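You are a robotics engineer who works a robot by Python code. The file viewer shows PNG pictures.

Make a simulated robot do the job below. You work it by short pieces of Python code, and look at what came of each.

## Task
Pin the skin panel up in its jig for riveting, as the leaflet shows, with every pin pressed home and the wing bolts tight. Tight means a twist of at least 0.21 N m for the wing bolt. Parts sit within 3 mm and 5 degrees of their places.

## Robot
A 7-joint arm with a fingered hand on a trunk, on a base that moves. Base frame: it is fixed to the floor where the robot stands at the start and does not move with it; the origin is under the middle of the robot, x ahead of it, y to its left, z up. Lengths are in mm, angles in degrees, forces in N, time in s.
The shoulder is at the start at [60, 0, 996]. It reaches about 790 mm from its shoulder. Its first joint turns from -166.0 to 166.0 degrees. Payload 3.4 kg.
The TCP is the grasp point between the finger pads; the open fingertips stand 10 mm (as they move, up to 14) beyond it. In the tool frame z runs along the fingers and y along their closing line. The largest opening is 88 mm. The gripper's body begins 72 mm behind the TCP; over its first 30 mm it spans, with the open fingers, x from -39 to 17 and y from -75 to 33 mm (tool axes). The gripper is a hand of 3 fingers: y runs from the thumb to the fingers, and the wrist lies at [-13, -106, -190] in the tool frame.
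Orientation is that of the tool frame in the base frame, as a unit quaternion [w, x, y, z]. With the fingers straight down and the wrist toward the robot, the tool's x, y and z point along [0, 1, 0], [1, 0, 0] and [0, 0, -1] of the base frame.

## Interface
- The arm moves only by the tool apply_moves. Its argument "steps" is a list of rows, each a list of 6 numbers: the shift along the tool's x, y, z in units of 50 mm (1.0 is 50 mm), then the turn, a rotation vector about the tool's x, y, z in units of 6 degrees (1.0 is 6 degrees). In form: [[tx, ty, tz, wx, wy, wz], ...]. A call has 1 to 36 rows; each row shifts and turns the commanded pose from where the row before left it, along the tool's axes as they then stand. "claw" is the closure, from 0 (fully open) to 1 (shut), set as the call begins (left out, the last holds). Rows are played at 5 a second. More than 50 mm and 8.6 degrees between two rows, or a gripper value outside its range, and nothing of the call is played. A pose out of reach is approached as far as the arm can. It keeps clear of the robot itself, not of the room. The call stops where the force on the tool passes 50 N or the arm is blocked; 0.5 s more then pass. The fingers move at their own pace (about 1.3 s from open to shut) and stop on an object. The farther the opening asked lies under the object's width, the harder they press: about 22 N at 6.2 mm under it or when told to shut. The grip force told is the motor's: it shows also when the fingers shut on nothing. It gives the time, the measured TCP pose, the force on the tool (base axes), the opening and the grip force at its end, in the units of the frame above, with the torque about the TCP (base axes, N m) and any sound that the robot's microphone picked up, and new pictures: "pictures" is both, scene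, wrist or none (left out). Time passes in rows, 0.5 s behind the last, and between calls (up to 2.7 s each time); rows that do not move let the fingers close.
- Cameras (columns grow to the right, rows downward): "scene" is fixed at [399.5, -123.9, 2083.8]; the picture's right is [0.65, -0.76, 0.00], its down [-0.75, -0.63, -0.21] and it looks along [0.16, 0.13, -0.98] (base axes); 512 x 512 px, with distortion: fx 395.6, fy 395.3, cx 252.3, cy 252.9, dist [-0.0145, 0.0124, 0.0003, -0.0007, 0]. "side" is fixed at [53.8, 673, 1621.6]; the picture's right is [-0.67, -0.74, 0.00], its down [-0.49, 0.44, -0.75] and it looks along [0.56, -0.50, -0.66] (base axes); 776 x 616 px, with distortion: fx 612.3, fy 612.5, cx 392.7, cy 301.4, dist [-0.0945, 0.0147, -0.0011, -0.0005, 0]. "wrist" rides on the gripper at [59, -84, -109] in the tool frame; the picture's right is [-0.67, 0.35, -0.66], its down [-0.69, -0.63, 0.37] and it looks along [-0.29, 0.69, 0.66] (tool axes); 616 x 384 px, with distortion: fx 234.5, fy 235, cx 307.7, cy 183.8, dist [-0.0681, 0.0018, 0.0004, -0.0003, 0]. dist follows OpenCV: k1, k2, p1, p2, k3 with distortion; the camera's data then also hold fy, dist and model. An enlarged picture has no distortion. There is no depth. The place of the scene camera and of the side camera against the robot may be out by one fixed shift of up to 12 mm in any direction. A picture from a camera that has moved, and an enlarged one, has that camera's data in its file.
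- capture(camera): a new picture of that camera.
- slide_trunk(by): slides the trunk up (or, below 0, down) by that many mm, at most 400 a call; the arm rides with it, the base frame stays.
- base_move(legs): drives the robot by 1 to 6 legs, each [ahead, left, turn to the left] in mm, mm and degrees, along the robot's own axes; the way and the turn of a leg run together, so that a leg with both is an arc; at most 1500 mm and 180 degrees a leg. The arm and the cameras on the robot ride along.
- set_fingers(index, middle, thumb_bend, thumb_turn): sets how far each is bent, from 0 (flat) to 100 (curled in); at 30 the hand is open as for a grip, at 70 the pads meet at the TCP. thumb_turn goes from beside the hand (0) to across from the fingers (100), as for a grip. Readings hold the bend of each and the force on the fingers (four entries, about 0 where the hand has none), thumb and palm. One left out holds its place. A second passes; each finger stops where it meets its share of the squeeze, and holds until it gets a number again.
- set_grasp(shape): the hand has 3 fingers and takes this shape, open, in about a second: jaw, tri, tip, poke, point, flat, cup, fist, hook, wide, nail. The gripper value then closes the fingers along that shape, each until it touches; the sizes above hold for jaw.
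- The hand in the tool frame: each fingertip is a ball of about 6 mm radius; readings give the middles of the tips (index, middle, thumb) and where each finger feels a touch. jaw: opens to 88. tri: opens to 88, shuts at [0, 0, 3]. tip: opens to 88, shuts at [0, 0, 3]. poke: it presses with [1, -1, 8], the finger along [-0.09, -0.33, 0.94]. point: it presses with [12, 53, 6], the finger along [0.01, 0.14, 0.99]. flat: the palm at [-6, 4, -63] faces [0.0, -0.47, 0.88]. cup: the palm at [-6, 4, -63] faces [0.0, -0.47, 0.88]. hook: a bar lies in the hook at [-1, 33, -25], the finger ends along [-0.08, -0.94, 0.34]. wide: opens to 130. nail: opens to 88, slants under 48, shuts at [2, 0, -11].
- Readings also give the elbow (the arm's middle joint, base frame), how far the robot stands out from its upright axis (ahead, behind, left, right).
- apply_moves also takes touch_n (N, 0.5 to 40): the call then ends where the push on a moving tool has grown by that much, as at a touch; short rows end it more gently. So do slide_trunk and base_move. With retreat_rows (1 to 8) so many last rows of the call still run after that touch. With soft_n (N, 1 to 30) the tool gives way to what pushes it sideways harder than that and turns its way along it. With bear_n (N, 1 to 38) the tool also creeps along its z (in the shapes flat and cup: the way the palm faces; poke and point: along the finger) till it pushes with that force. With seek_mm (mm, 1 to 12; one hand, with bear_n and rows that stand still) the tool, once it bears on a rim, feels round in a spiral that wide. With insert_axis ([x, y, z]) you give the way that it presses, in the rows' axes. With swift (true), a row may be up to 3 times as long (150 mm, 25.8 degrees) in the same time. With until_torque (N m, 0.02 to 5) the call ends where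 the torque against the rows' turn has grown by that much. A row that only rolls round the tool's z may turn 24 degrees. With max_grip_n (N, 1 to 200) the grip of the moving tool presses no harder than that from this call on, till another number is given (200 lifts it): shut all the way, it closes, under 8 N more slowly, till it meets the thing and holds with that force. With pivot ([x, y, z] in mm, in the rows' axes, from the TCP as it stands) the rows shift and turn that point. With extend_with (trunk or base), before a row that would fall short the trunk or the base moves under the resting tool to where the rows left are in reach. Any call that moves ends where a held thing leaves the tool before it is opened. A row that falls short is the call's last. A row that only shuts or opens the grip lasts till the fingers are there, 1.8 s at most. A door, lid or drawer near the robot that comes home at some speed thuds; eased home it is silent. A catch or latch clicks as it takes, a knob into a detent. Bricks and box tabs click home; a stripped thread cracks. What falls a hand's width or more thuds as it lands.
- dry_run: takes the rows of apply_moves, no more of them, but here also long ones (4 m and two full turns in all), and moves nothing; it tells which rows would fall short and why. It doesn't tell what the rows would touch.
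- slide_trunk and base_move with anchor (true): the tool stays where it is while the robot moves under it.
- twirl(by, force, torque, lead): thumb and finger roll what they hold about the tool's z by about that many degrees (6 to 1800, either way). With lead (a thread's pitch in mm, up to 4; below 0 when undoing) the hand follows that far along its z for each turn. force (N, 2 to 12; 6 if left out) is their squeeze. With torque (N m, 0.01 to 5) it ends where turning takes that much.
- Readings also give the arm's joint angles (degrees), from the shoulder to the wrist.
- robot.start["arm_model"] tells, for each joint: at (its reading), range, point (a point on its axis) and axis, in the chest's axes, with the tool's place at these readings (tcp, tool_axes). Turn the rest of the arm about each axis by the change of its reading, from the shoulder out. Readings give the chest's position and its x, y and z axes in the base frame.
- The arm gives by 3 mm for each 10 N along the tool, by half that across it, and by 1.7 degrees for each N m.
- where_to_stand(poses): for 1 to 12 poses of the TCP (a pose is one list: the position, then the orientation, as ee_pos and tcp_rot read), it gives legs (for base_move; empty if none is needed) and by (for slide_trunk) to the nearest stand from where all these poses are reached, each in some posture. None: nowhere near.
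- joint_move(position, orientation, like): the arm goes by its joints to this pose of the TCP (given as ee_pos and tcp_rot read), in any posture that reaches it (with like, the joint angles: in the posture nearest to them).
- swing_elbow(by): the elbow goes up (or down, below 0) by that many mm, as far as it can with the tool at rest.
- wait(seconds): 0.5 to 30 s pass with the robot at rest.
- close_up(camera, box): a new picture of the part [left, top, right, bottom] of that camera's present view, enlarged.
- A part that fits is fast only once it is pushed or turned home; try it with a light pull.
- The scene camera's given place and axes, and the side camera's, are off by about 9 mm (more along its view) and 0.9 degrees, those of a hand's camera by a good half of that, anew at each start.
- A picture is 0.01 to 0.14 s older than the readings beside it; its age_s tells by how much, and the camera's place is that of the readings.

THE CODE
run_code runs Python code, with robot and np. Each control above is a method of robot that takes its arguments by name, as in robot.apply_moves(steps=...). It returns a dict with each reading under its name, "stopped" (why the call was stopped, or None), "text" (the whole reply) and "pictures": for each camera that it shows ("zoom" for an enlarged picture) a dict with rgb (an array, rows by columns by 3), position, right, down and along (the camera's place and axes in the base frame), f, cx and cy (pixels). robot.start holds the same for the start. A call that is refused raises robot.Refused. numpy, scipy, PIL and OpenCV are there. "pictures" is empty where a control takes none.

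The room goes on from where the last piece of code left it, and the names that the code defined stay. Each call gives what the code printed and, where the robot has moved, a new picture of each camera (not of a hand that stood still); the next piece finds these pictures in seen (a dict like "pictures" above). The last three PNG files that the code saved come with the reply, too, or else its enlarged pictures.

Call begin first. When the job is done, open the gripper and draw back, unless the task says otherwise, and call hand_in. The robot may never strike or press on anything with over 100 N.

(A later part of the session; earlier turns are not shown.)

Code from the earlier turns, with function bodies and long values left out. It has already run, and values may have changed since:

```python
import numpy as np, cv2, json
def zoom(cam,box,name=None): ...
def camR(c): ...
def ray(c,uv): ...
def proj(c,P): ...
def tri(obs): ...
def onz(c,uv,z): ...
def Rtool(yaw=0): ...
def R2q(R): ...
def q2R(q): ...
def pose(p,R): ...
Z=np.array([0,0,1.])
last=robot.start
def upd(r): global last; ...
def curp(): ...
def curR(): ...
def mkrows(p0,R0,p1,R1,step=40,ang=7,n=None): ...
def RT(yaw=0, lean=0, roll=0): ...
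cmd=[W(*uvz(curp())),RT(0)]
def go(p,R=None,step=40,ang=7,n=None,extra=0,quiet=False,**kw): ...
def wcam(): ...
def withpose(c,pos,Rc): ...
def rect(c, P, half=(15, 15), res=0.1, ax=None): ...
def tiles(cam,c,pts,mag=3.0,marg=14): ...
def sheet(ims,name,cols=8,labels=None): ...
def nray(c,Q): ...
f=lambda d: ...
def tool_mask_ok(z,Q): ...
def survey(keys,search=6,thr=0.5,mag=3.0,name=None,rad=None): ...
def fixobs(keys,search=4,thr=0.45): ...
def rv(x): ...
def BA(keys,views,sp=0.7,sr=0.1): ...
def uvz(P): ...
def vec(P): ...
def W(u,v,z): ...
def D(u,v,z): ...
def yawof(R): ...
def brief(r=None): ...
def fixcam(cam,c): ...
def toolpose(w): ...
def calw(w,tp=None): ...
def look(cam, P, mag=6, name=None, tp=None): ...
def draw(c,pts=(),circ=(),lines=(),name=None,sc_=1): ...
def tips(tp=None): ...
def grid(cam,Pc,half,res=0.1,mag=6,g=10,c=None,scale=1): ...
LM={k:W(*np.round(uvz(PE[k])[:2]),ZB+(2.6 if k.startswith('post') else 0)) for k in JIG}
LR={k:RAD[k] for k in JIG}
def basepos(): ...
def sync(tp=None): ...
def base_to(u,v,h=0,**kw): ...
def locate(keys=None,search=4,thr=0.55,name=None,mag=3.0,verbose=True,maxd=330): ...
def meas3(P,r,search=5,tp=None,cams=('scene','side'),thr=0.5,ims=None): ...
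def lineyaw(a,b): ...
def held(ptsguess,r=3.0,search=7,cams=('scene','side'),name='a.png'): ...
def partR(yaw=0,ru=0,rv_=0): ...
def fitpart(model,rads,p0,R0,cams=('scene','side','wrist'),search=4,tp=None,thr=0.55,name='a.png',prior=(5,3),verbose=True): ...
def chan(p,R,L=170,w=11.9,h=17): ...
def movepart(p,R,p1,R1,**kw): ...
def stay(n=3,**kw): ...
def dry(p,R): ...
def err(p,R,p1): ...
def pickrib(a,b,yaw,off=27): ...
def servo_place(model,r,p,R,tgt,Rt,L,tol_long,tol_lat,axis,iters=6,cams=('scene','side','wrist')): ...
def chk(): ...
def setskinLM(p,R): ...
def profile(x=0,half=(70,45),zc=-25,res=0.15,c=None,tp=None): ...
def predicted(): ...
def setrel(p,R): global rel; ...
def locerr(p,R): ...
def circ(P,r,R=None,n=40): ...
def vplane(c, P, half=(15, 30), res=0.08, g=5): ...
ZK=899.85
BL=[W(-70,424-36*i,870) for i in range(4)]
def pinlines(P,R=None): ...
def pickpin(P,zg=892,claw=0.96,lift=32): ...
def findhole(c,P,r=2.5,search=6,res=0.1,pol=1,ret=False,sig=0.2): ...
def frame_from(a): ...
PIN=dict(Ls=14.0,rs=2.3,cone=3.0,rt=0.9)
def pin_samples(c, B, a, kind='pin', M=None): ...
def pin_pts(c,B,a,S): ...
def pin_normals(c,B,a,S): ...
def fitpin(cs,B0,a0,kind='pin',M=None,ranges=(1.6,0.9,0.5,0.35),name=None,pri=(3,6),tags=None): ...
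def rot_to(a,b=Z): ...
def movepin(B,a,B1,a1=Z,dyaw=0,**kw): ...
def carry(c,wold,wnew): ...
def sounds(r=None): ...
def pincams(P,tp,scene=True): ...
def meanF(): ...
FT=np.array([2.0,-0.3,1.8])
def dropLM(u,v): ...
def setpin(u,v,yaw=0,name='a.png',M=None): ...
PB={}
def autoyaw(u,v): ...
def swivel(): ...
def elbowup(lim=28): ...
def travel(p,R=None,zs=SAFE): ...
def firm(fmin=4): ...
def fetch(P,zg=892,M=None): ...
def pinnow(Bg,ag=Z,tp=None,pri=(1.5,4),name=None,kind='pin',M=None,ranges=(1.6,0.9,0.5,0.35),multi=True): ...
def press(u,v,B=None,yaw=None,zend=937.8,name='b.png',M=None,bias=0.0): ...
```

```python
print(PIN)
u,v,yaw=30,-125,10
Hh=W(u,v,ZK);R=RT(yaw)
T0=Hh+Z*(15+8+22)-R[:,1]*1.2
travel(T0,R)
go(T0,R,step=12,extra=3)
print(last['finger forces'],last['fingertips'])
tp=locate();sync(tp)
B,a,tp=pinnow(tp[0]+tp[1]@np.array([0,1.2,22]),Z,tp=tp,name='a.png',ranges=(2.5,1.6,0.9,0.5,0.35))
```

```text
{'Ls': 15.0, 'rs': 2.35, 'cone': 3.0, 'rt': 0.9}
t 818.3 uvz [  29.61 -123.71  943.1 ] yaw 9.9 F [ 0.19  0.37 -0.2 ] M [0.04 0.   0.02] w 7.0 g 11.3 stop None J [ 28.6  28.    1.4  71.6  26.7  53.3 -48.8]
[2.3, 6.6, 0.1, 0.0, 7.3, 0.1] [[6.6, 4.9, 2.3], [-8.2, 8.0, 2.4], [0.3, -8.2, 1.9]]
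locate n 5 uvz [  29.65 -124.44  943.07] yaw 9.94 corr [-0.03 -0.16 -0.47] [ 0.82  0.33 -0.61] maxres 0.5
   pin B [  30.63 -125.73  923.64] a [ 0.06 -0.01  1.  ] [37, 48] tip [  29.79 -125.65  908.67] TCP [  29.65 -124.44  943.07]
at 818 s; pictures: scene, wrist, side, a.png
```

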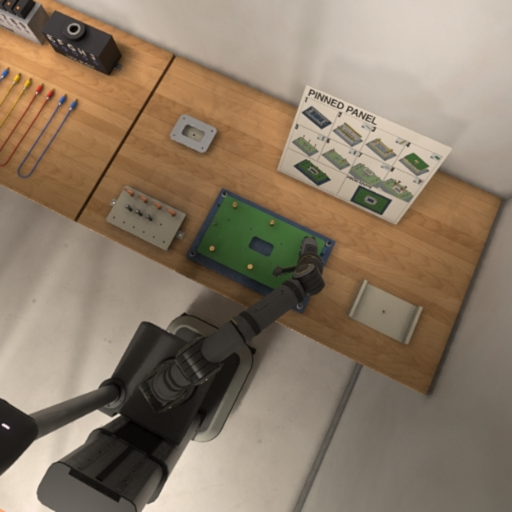

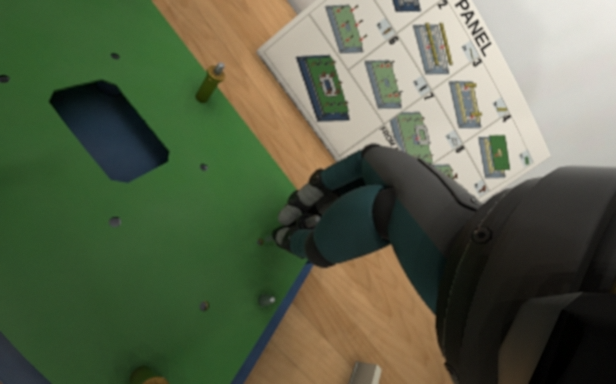

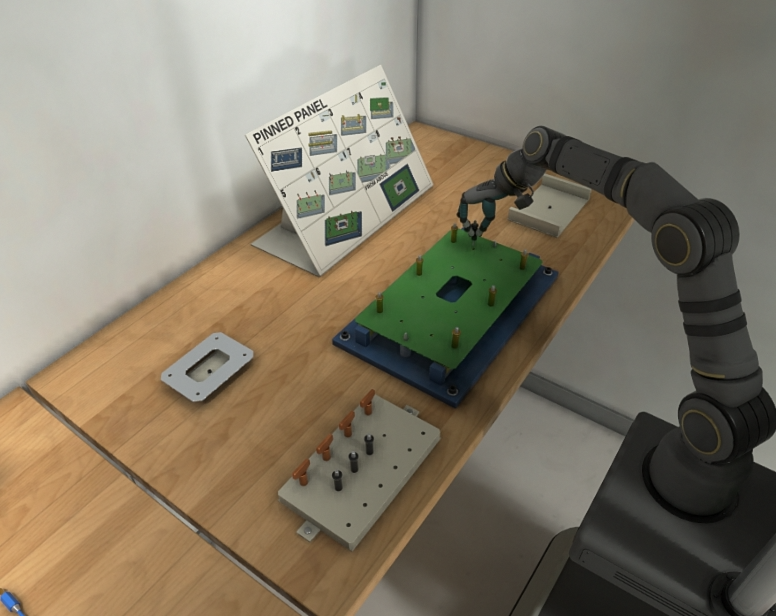

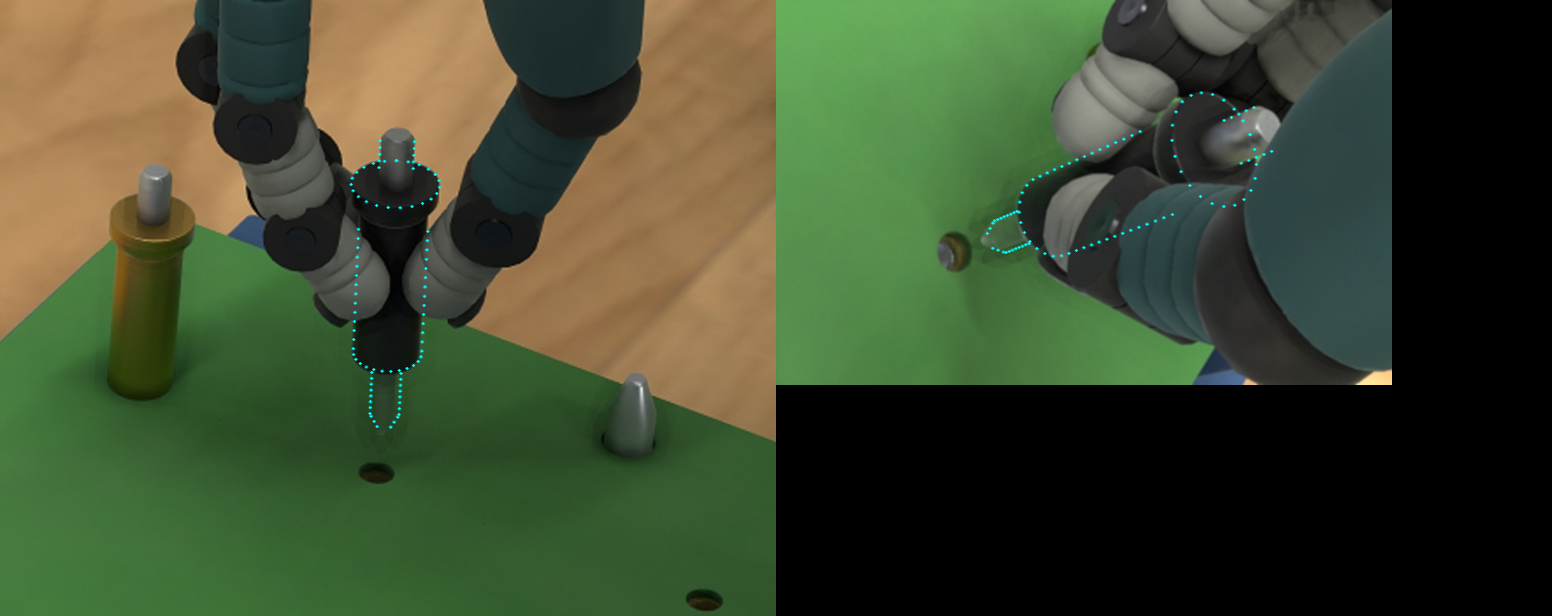

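```python
cs=pincams(B-8*Z,tp,False)
outs=[]
for c in cs:
    q=proj(c,np.array([B-8*a]))[0];x,y=int(q[0]),int(q[1]);h=70
    im=c['rgb'][y-h:y+h,x-h:x+h].astype(float)
    lo,hi=np.percentile(im,1),np.percentile(im,99);im=np.clip((im-lo)/(hi-lo)*255,0,255).astype(np.uint8)
    im=cv2.resize(im,None,fx=5,fy=5,interpolation=cv2.INTER_CUBIC)
    for L in (0,5,10,15,17,20):
        p=(proj(c,np.array([B-L*a]))[0]-[x-h,y-h]+0.5)*5
        cv2.circle(im,(int(p[0]),int(p[1])),3,(255,0,0),-1);cv2.putText(im,str(L),(int(p[0])+6,int(p[1])),0,0.5,(255,255,0),1)
    print(c['f']/((B-c['position'])@c['along'])*5,'px/mm')
    outs.append(im)
sheet(outs,'a.png',2)
```

```text
30.904494456942984 px/mm
36.61666154925332 px/mm
at 818 s; pictures: a.png
```

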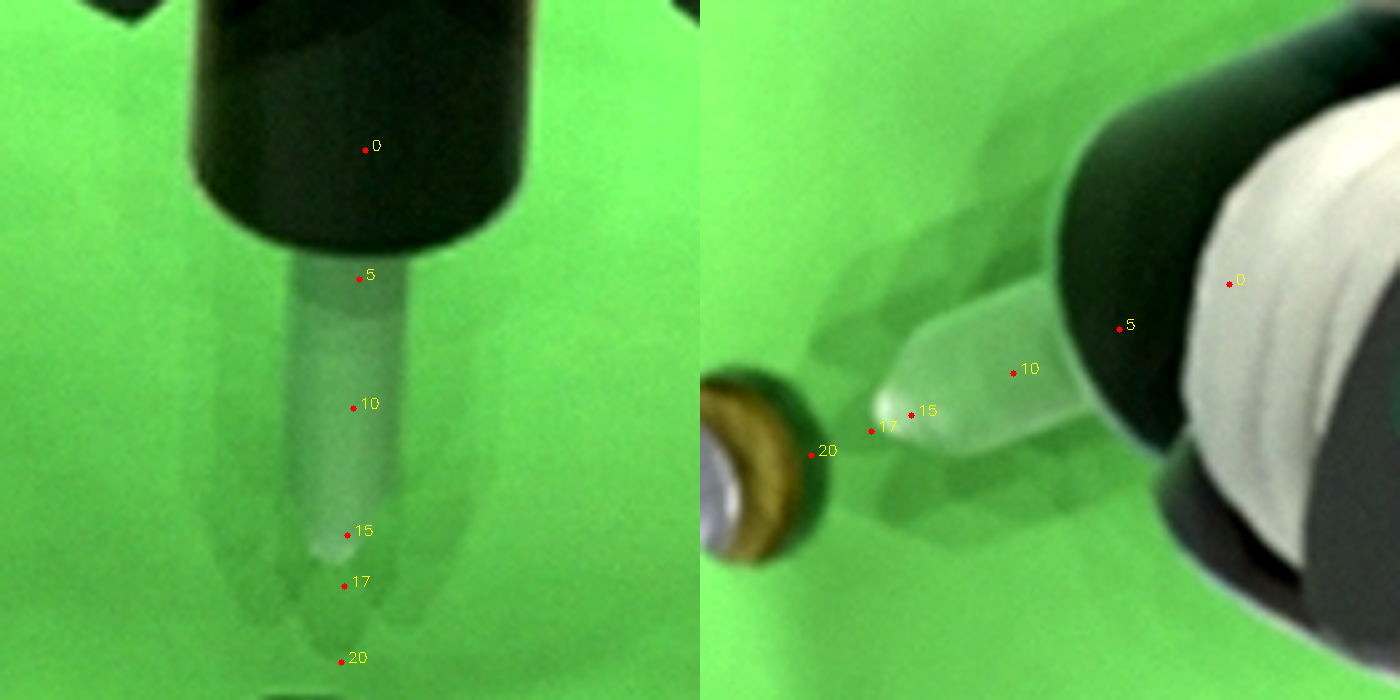

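```python
PINB={'Ls':15.2,'rs':1.95,'cone':3.0,'rt':0.75}
def setpin(u,v,yaw=0,name='a.png',M=None,there=False):
    Hh=W(u,v,ZK);R=RT(yaw)
    Ls=(M or PIN)['Ls']
    T0=Hh+Z*(Ls+8+22)-R[:,1]*1.2
    if not there:
        travel(T0,R)
        go(T0,R,step=12,extra=3,quiet=True)
    if last['finger forces'][4]<1: raise Exception('no thumb force')
    firm(3.5)
    tp=locate(verbose=False);sync(tp)
    B,a,tp=pinnow(tp[0]+tp[1]@np.array([0,1.2,20.5]),Z,tp=tp,name=name,ranges=(2.5,1.6,0.9,0.5,0.35),M=M)
    for i in range(5):
        Bt=Hh+Z*(Ls+2)+D(-0.15,-0.2,0)
        if np.linalg.norm(B-Bt)>12 or a[2]<0.97: raise Exception('pin off')
        movepin(B,a,Bt,step=2,ang=1,extra=2,quiet=True)
        B,a,tp=pinnow(Bt,Z,name=name,M=M)
        e=(B-Ls*a-Bt)
        if np.hypot(e[0],e[1])<0.7 and a[2]>np.cos(np.radians(2.5)): break
    else: raise Exception('not aligned')
    e[2]=0
    r=go(cmd[0]-0.6*e-Z*(B[2]-Ls-ZK+6),step=1,touch_n=6,extra=2,quiet=True);print('   ',meanF(),r['stopped'],last['finger forces'])
    dropLM(u,v)
    B,a,tp=pinnow(Hh+Z*(Ls-4.5),Z,name=name,M=M)
    if B[2]-Ls>ZK-2.5 or a[2]<np.cos(np.radians(5)): raise Exception('not in')
    e=B+a*20-Hh;e[2]=0
    r=go(cmd[0]-0.7*e-Z*7,step=1,touch_n=7,extra=2,quiet=True);print('   ',meanF(),r['stopped'],last['finger forces'],sounds())
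    B,a,tp=pinnow(Hh+Z*(Ls-8),Z,name=name,M=M)
    if B[2]-Ls>ZK-6 or a[2]<np.cos(np.radians(5)): raise Exception('shallow')
    stay(4,claw=0.77,quiet=True)
    go(cmd[0]+D(0,0,48),step=8,quiet=True)
    return B
PB[(30,-125)]=setpin(30,-125,10,M=PINB,there=True)
```

```text
pin B [  30.78 -125.59  923.6 ] a [ 0.05 -0.01  1.  ] [37, 41] tip [  30.01 -125.46  908.42] TCP [  29.65 -124.44  943.09]
   pin B [  29.85 -125.2   917.06] a [ 0.02 -0.01  1.  ] [38, 51] tip [  29.57 -125.08  901.86] TCP [  27.94 -124.15  936.36]
    [ 0.55 -0.17  3.03] None [3.4, 8.5, 0.0, 0.1, 8.2, 0.0]
   pin B [  29.85 -125.16  911.29] a [ 0.   -0.01  1.  ] [42, 42] tip [  29.83 -125.02  896.09] TCP [  27.67 -124.16  930.27]
    [-0.26  0.24  6.46] None [3.7, 8.1, 0.0, 0.1, 9.1, 0.0] []
   pin B [  29.96 -125.55  906.72] a [ 0.   -0.03  1.  ] [34, 37] tip [  29.91 -125.06  891.53] TCP [  28.11 -124.71  925.01]
at 829 s; pictures: scene, wrist, side, a.png
```

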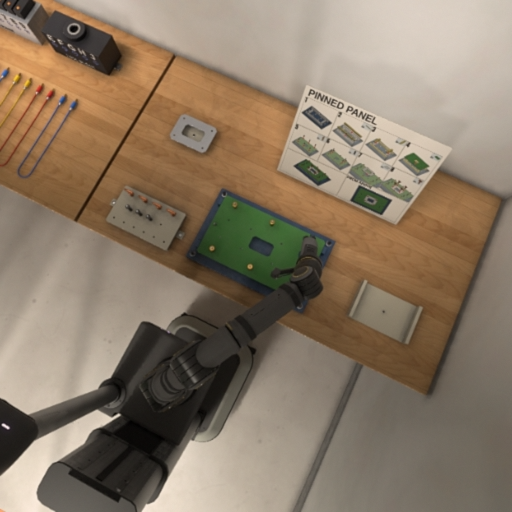

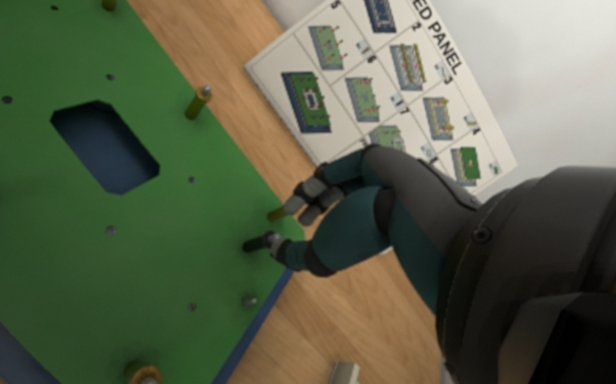

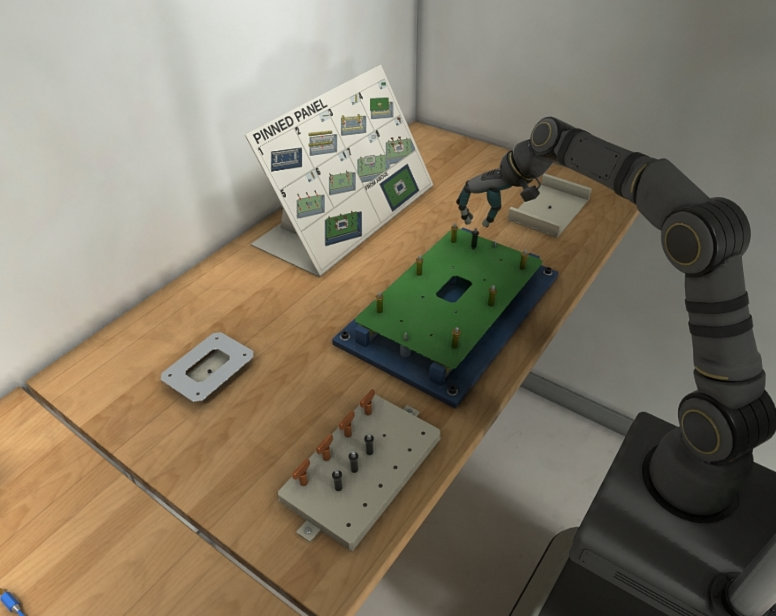

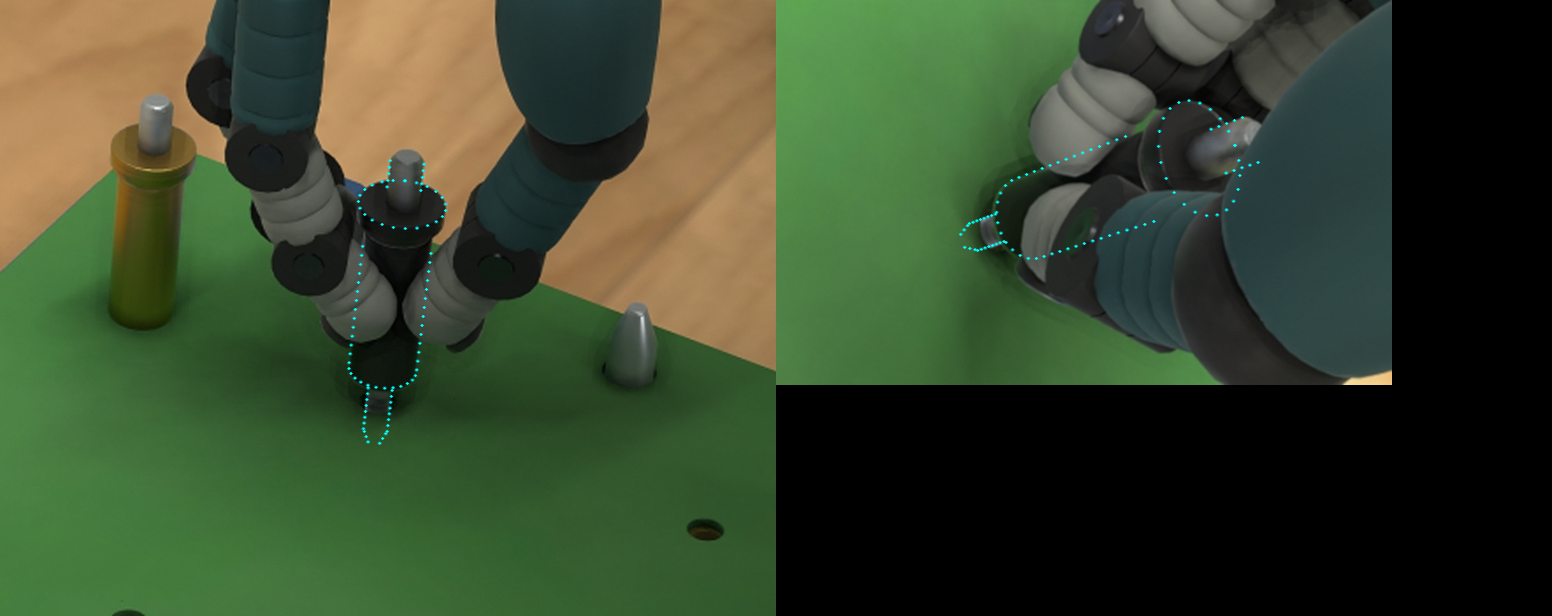

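```python
print(autoyaw(30,-125))
PB[(30,-125)]=press(30,-125,PB[(30,-125)],M=PINB)
brief()
```

```text
10.233298897247511
   pin B [  29.79 -125.5   906.59] a [ 0.   -0.04  1.  ] [44, 57] tip [  29.77 -124.93  891.4 ] TCP [  29.62 -128.07  960.99]
   finger off [0.67 0.54 0.  ]
   press [ 0.12  0.38 12.57] [1.9, 0.1, 2.6] {'heard': 'snap'} None
   more [ 1.49  1.11 19.92] [2.1, -0.6, 1.7] [] None
   pin B [  29.5  -124.7   901.01] a [ 0.01 -0.01  1.  ] [51, 50] tip [  29.36 -124.54  885.82] TCP [  29.51 -128.74  971.84]
t 839.5 uvz [  29.95 -128.82  972.3 ] yaw 10.5 F [-0.56  0.23  0.7 ] M [ 0.02 -0.03  0.01] w 0.3 g 0.0 stop None J [ 47.2  17.4  14.7  94.8  70.3  38.6 -92.8]
at 840 s; pictures: scene, wrist, side, b.png
```

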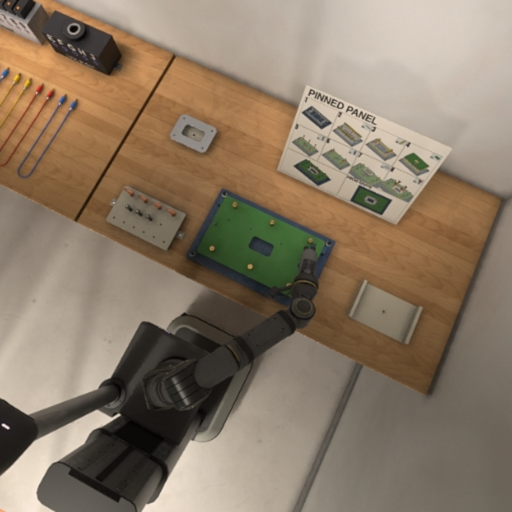

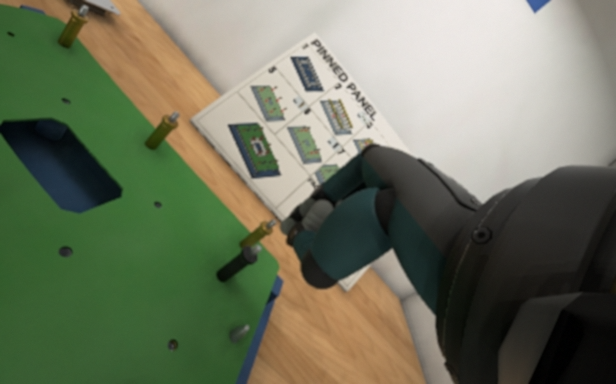

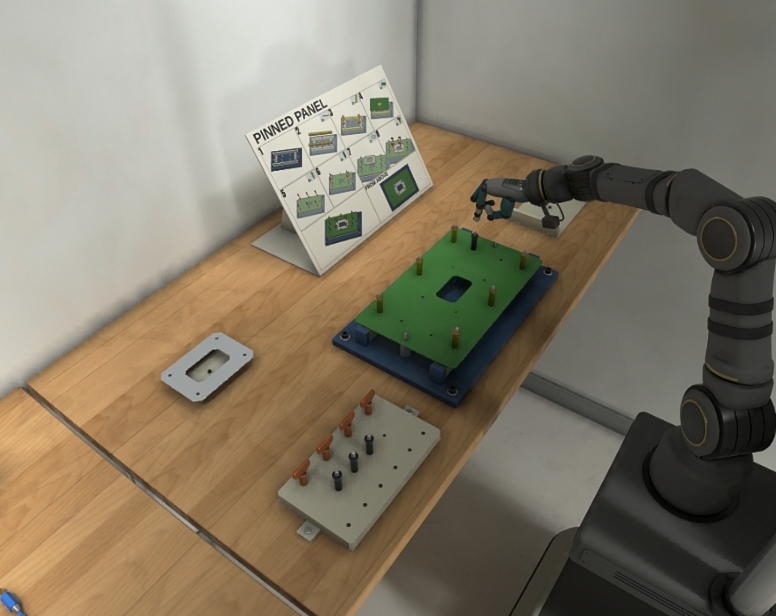

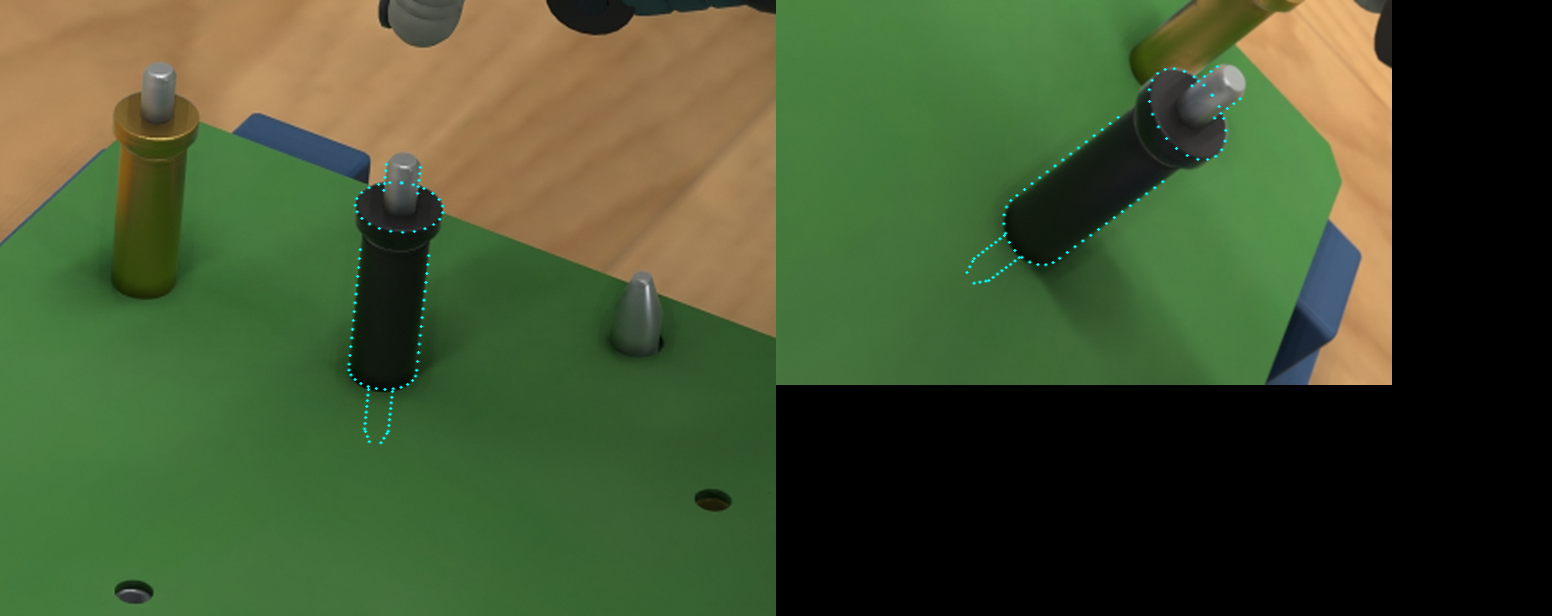

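```python
go(cmd[0]+D(0,0,30),step=15,quiet=True)
fetch(BL[2],M=PINB)
PB[(30,125)]=setpin(30,125,25,M=PINB)
brief()
```

```text
rack offset [  6.04  -3.82 -10.98] [44]
t 855.5 uvz [-72.7  351.86 891.  ] yaw 0.1 F [0.35 0.64 0.9 ] M [-0.03 -0.    0.03] w 2.8 g 1.1 stop None J [  1.5  27.2  55.5  95.9 -62.7  55.5  77.8]
    [[7.1, 8.0, 3.3], [-7.3, 10.1, 2.4], [0.4, -8.2, 3.1]] [1.3, 1.0, 0.1, 0.0, 1.8, 0.1]
   firm 0.97 11 [[7.2, 7.7, 2.8], [-7.3, 10.1, 2.4], [-0.3, -6.8, 2.7]] [2.5, 2.2, 0.0, 0.1, 4.3, 0.1]
   lifted [[7.2, 6.3, 2.6], [-8.2, 9.5, 2.0], [0.1, -5.0, 1.6]] [3.8, 4.6, 0.0, 0.0, 5.3, 0.1]
   swivel -43 -> -8 [18.9, 17.7, 25.5, 77.7, 7.3, 51.8, -25.0]
   firm 0.97 11 [[7.2, 7.4, 2.9], [-7.5, 10.3, 3.4], [0.1, -6.8, 2.8]] [1.9, 2.9, 0.1, 0.0, 2.7, 0.0]
   firm 0.98 12 [[6.9, 5.7, 3.1], [-7.2, 9.9, 1.8], [0.9, -5.3, 1.1]] [3.6, 6.8, 0.0, 0.0, 7.4, 0.1]
   pin B [ 30.52 123.35 924.86] a [0.05 0.06 1.  ] [54, 50] tip [ 29.72 122.51 909.71] TCP [ 28.67 123.78 943.55]
   pin B [ 29.75 124.96 916.96] a [-0.    0.01  1.  ] [47, 51] tip [ 29.76 124.81 901.76] TCP [ 26.81 124.73 935.65]
    [ 0.06 -0.12  2.87] None [2.5, 5.4, 0.0, 0.0, 4.3, 0.0]
   pin B [ 29.95 124.9  910.92] a [-0.01  0.01  1.  ] [52, 48] tip [ 30.03 124.81 895.72] TCP [ 26.91 124.69 929.1 ]
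    [ 0.22 -0.14  6.3 ] None [4.3, 8.0, 0.0, 0.0, 6.8, 0.1] []
   pin B [ 30.16 124.9  906.32] a [0.   0.01 1.  ] [41, 33] tip [ 30.14 124.69 891.13] TCP [ 26.75 125.08 923.64]
t 881.8 uvz [ 26.44 125.31 969.2 ] yaw 25.1 F [0.5  0.81 0.2 ] M [-0.01 -0.02  0.01] w 20.3 g 0.1 stop None J [ 23.5  15.4  27.7  88.   15.1  41.7 -31.8]
at 882 s; pictures: scene, wrist, side, c.png, a.png
```

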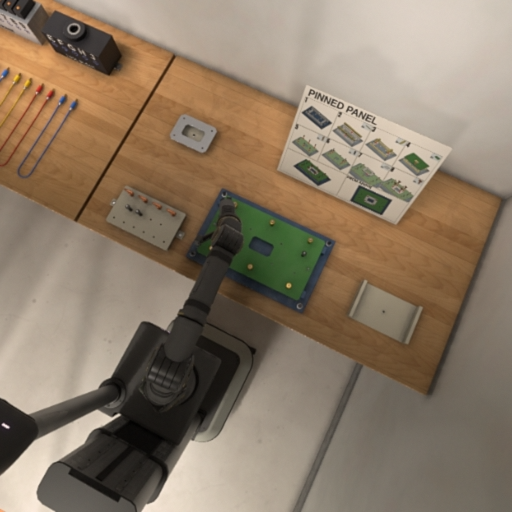

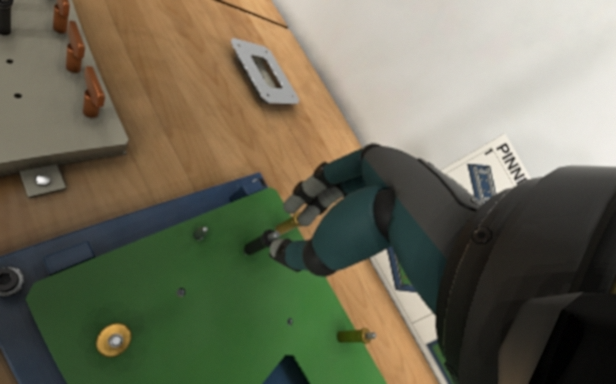

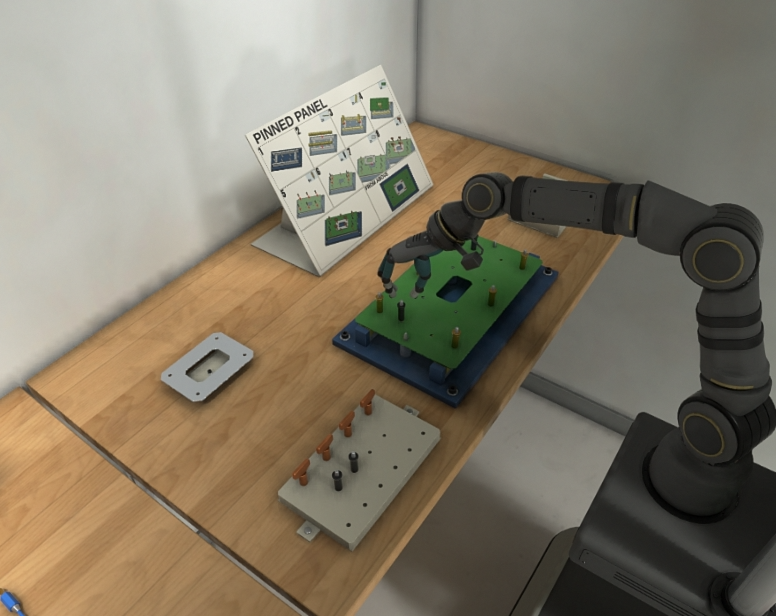

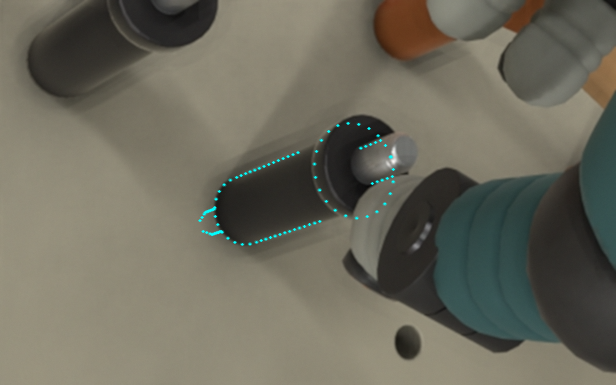

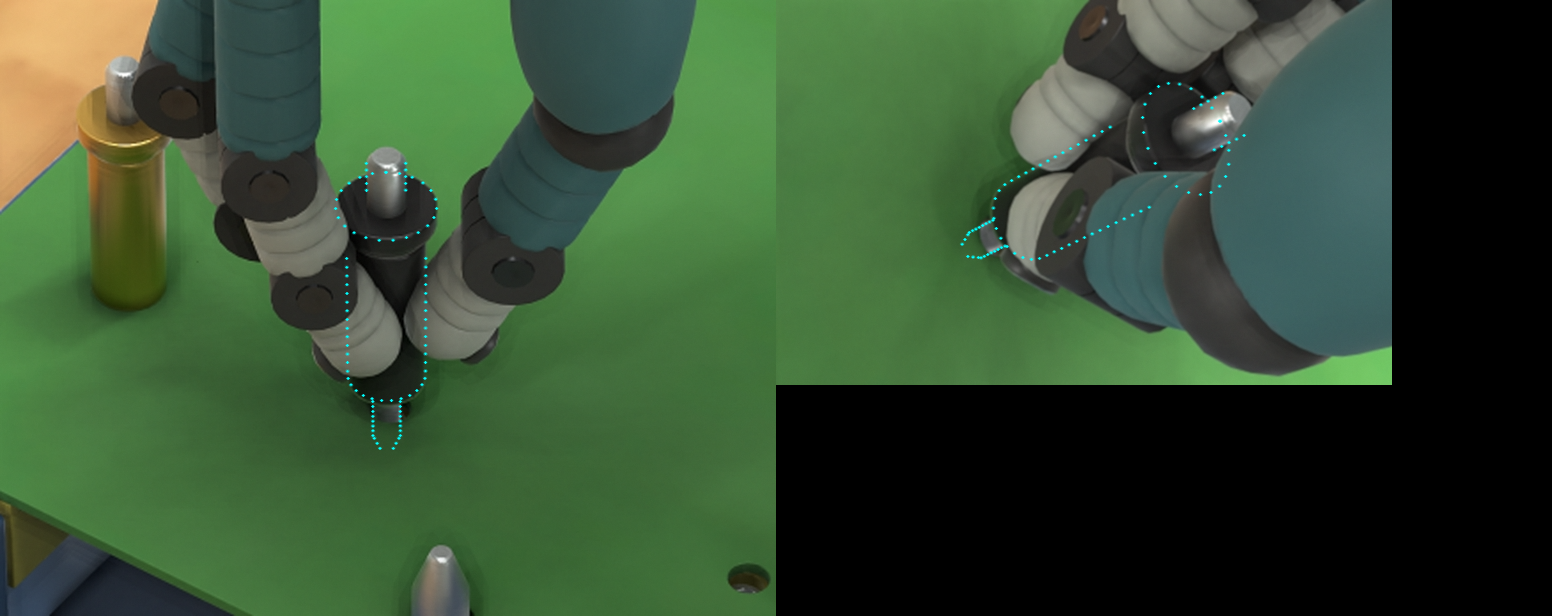

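```python
PB[(30,125)]=press(30,125,PB[(30,125)],M=PINB)
brief()
```

```text
pin B [ 29.99 125.05 906.29] a [-0.    0.02  1.  ] [67, 48] tip [ 30.06 124.8  891.09] TCP [ 30.16 124.64 960.03]
   finger off [-0.05  0.15  0.  ]
   press [ 0.32  0.25 19.44] [1.8, 1.4, 2.6] {'heard': 'snap'} None
   pin B [ 29.69 124.89 900.68] a [-0.01 -0.    1.  ] [57, 51] tip [ 29.88 124.95 885.48] TCP [ 30.65 122.98 974.7 ]
t 892.9 uvz [ 30.76 122.24 976.  ] yaw 37.3 F [-0.07 -0.29 -0.2 ] M [0.   0.01 0.06] w 0.0 g 0.0 stop None J [ 47.7  14.1  44.  102.5  65.7  35.  -92.1]
at 893 s; pictures: scene, wrist, side, b.png
```

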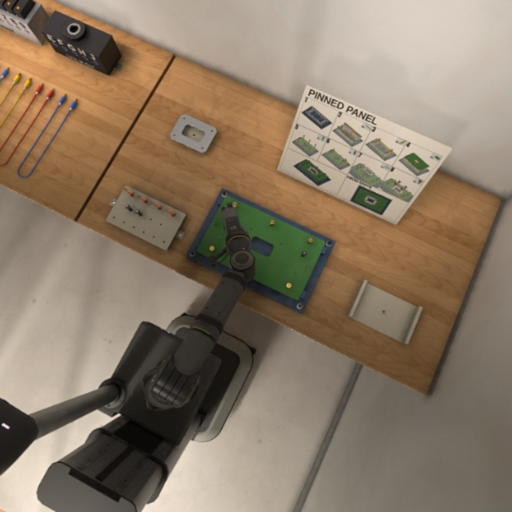

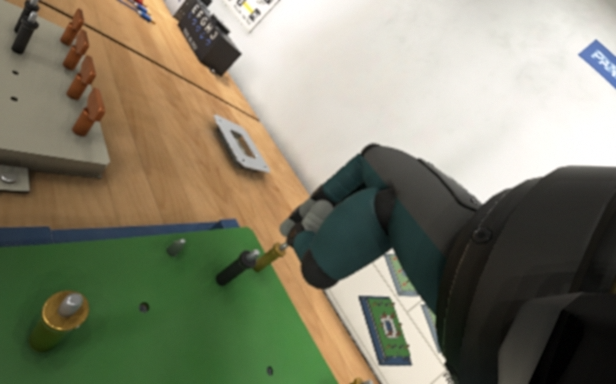

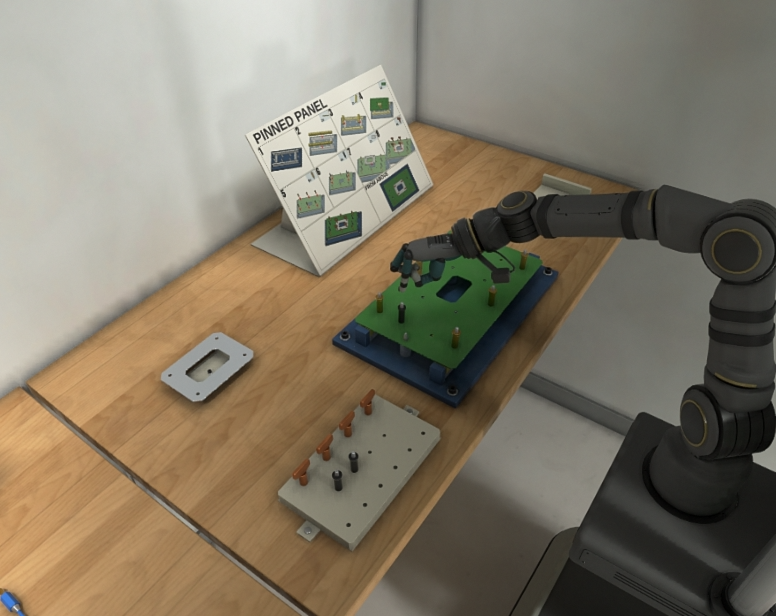

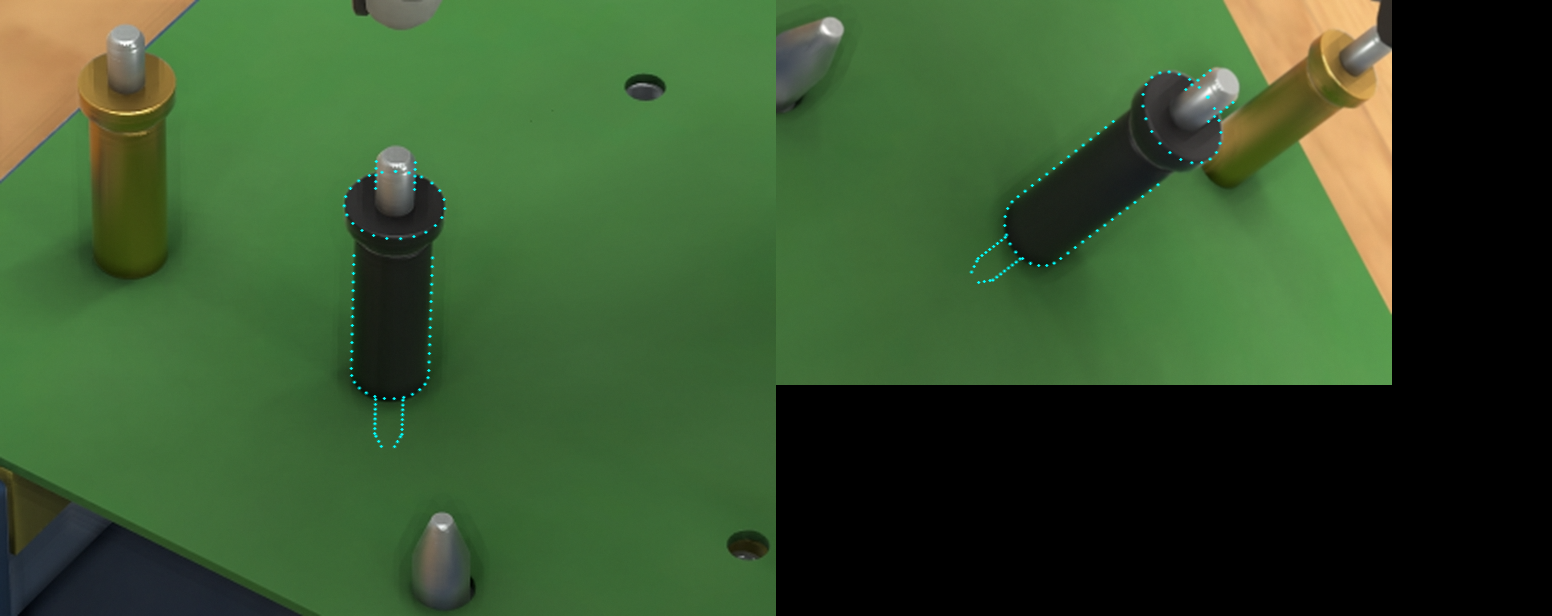

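```python
go(cmd[0]+D(0,0,30),step=15,quiet=True)
fetch(BL[1],M=PINB)
for k in LM:
    c=look('side',LM[k],12)
    Q,s,vv=findhole(c,LM[k],r=LR[k],search=3,ret=True)
    print(k,uvz(LM[k]),LR[k],vec(Q-LM[k]),round(s,2))
```

```text
rack offset [  6.42  -4.55 -11.25] [40]
t 907.1 uvz [-71.71 388.   891.7 ] yaw -0.1 F [0. 0. 1.] M [-0.01 -0.05  0.  ] w 5.8 g 6.9 stop None J [-14.1  28.9  42.4  88.2 -58.8  56.5  77.2]
    [[7.0, 7.5, 2.6], [-6.7, 7.3, 2.8], [0.9, -7.9, 2.0]] [2.6, 3.8, 0.0, 0.1, 5.6, 0.0]
   lifted [[7.0, 7.5, 2.6], [-8.8, 6.1, 3.4], [0.1, -8.8, 1.4]] [2.4, 3.4, 0.0, 0.0, 5.3, 0.0]
sk4 [-30.2  124.7  899.85] 2.7 [-0.21  0.12  0.  ] 1.05
sk5 [ -30.2  -125.3   899.85] 2.7 [-0.07 -0.43  0.  ] 0.93
sk10 [ 33.8   51.7  899.85] 2.7 [-0.16  0.13  0.  ] 1.12
sk11 [ 33.8  -52.3  899.85] 2.7 [-0.17 -0.09  0.  ] 1.12
sk12 [-34.2   51.7  899.85] 2.7 [-0.13 -0.01  0.  ] 1.16
sk13 [-34.2  -52.3  899.85] 2.7 [-0.1  -0.12  0.  ] 1.13
at 909 s; pictures: scene, wrist, side, c.png
```

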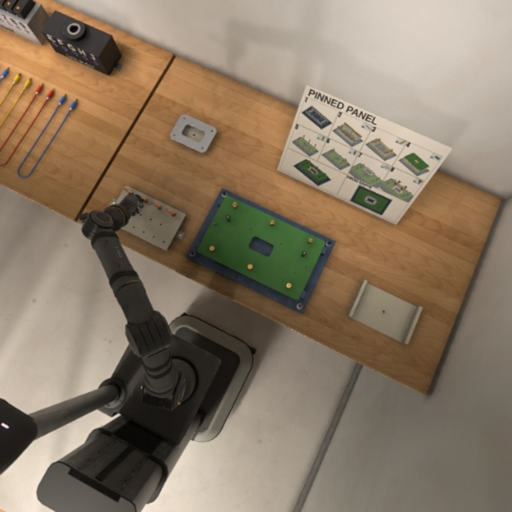

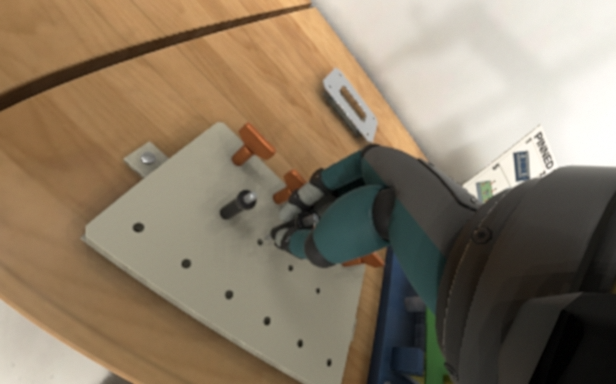

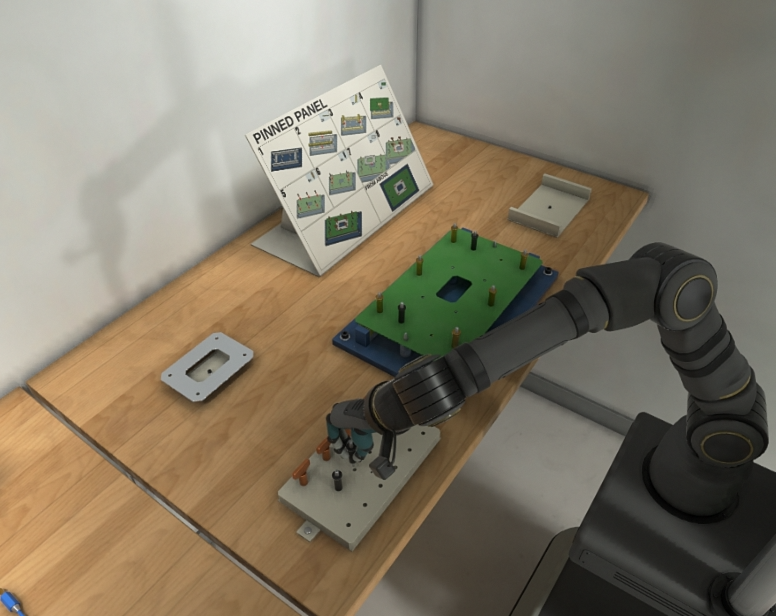

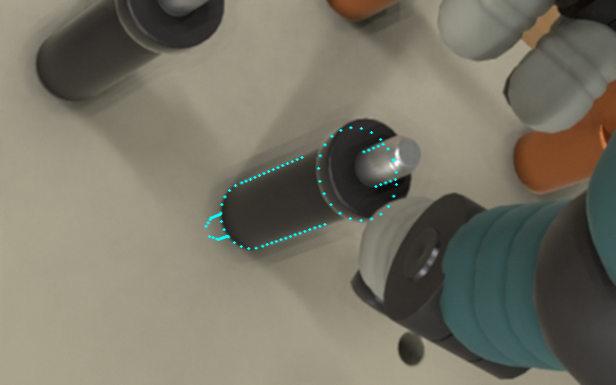

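```python
for k in LM: LM[k]=LM[k]+D(-0.14,-0.05,0)
PB[(-30,-125)]=setpin(-30,-125,15,M=PINB)
brief()
```

```text
firm 0.97 11 [[8.6, 8.2, 2.7], [-8.1, 5.8, 3.6], [0.5, -7.8, 2.3]] [4.0, 3.6, 0.1, 0.0, 5.8, 0.0]
   pin B [ -30.51 -123.12  925.3 ] a [0.07 0.01 1.  ] [40, 60] tip [ -31.52 -123.31  910.14] TCP [ -30.43 -124.08  943.97]
   pin B [ -30.07 -125.32  916.35] a [ 0.02 -0.01  1.  ] [48, 54] tip [ -30.36 -125.16  901.16] TCP [ -31.09 -126.8   935.08]
    [ 0.09 -0.41  3.26] None [5.1, 4.6, 0.0, 0.0, 7.4, 0.0]
   pin B [ -29.92 -125.28  911.62] a [ 0.02 -0.01  1.  ] [42, 52] tip [ -30.16 -125.07  896.42] TCP [ -31.16 -126.65  929.64]
    [ 0.39 -0.61  6.99] None [7.7, 8.4, 0.0, 0.0, 10.1, 0.1] []
   pin B [ -29.78 -125.04  906.71] a [0.04 0.01 1.  ] [41, 47] tip [ -30.33 -125.13  891.52] TCP [ -30.89 -125.93  923.96]
t 929.7 uvz [ -30.87 -124.92  969.6 ] yaw 14.9 F [-0.06 -1.12  0.4 ] M [-0.01 -0.01 -0.01] w 19.5 g 0.1 stop None J [ 49.9  15.1  19.4  87.2  30.4  52.8 -60.9]
at 930 s; pictures: scene, wrist, side, a.png
```

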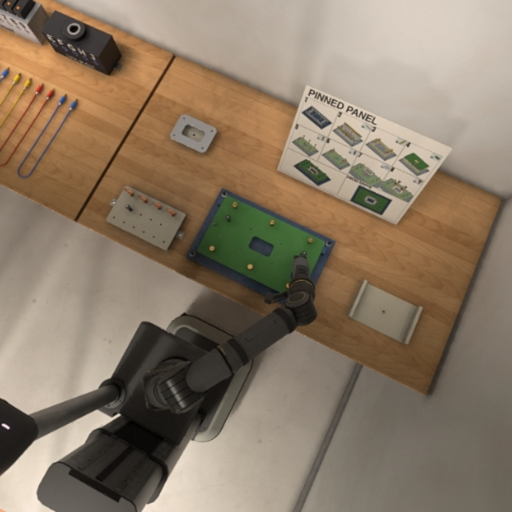

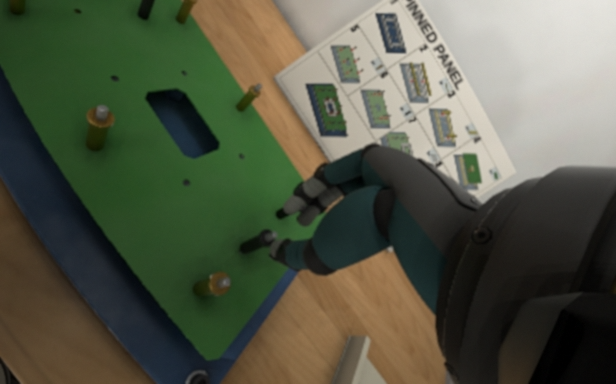

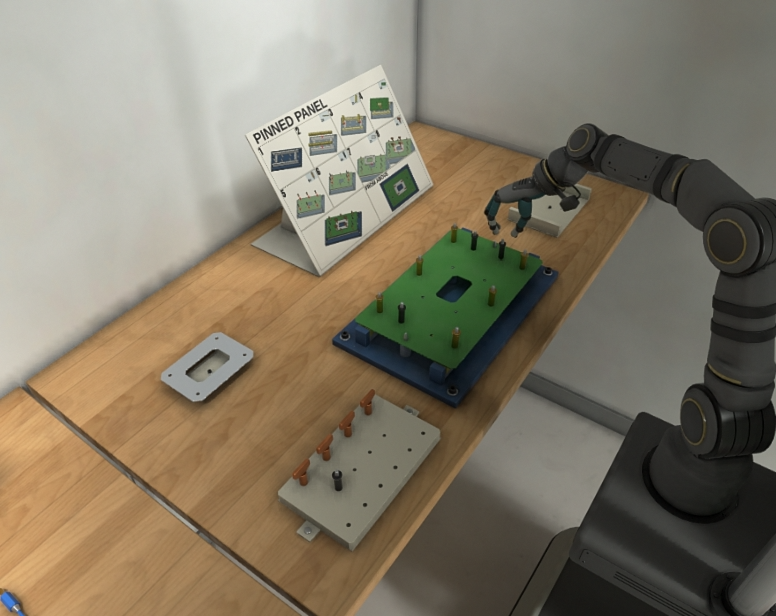

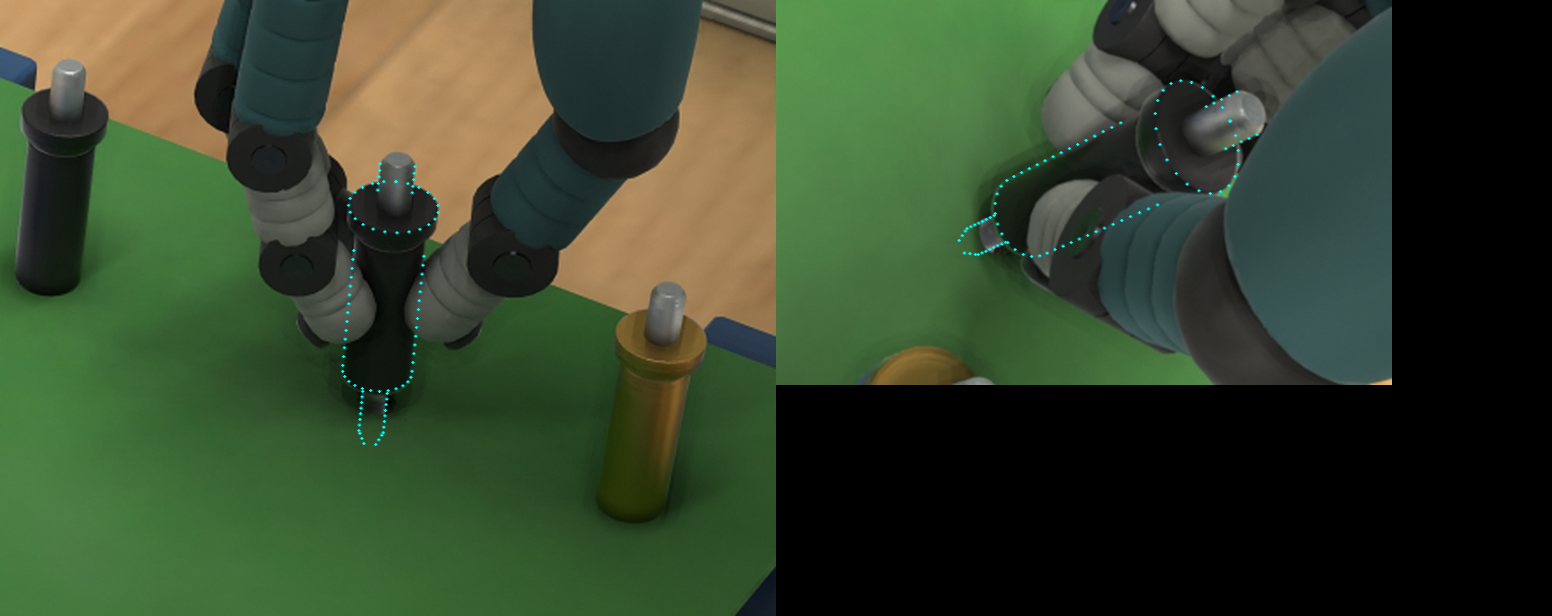

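```python
PB[(-30,-125)]=press(-30,-125,PB[(-30,-125)],M=PINB)
brief()
if PB[(-30,-125)][2]<901.6:
    go(cmd[0]+D(0,0,30),step=15,quiet=True)
    fetch(BL[0],M=PINB)
```

```text
pin B [ -29.95 -124.9   906.54] a [0.03 0.01 1.  ] [46, 60] tip [ -30.39 -125.    891.35] TCP [ -31.16 -126.13  960.85]
   finger off [ 0.17 -0.19  0.  ]
   press [ 0.4  -0.24 14.38] [2.2, 0.0, 2.0] {'heard': 'snap'} None
   more [ 0.33 -0.04 18.81] [1.0, 0.0, 2.9] [] None
   pin B [ -30.3  -124.99  900.85] a [ 0.01 -0.01  1.  ] [53, 51] tip [ -30.42 -124.91  885.65] TCP [ -29.39 -127.33  972.5 ]
t 941.1 uvz [ -28.75 -127.27  973.3 ] yaw 7.8 F [-0.24 -0.15  0.5 ] M [-0.01  0.02  0.02] w 0.0 g 0.0 stop None J [ 60.4   6.1  22.3 109.3  76.3  40.7 -99.2]
   swivel 67 -> 20 [110.5, -32.0, 145.1, 59.7, -7.5, 65.2, 44.9]
   rack offset [  5.9   -3.4  -11.59] [41]
t 957.8 uvz [-72.44 423.4  891.  ] yaw 0.0 F [ 0.73  0.03 -0.7 ] M [-0.01 -0.02 -0.03] w 7.1 g 10.7 stop None J [ 96.1 -38.4 128.3  79.8   5.   46.1  43.5]
    [[8.6, 8.7, 2.4], [-6.3, 7.9, 2.4], [-0.1, -7.7, 1.8]] [4.6, 4.4, 0.1, 0.0, 8.3, 0.0]
   lifted [[8.6, 8.7, 2.4], [-6.3, 7.9, 2.4], [-0.1, -7.7, 1.8]] [4.6, 4.1, 0.0, 0.0, 8.2, 0.0]
at 960 s; pictures: scene, wrist, side, b.png, c.png
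```

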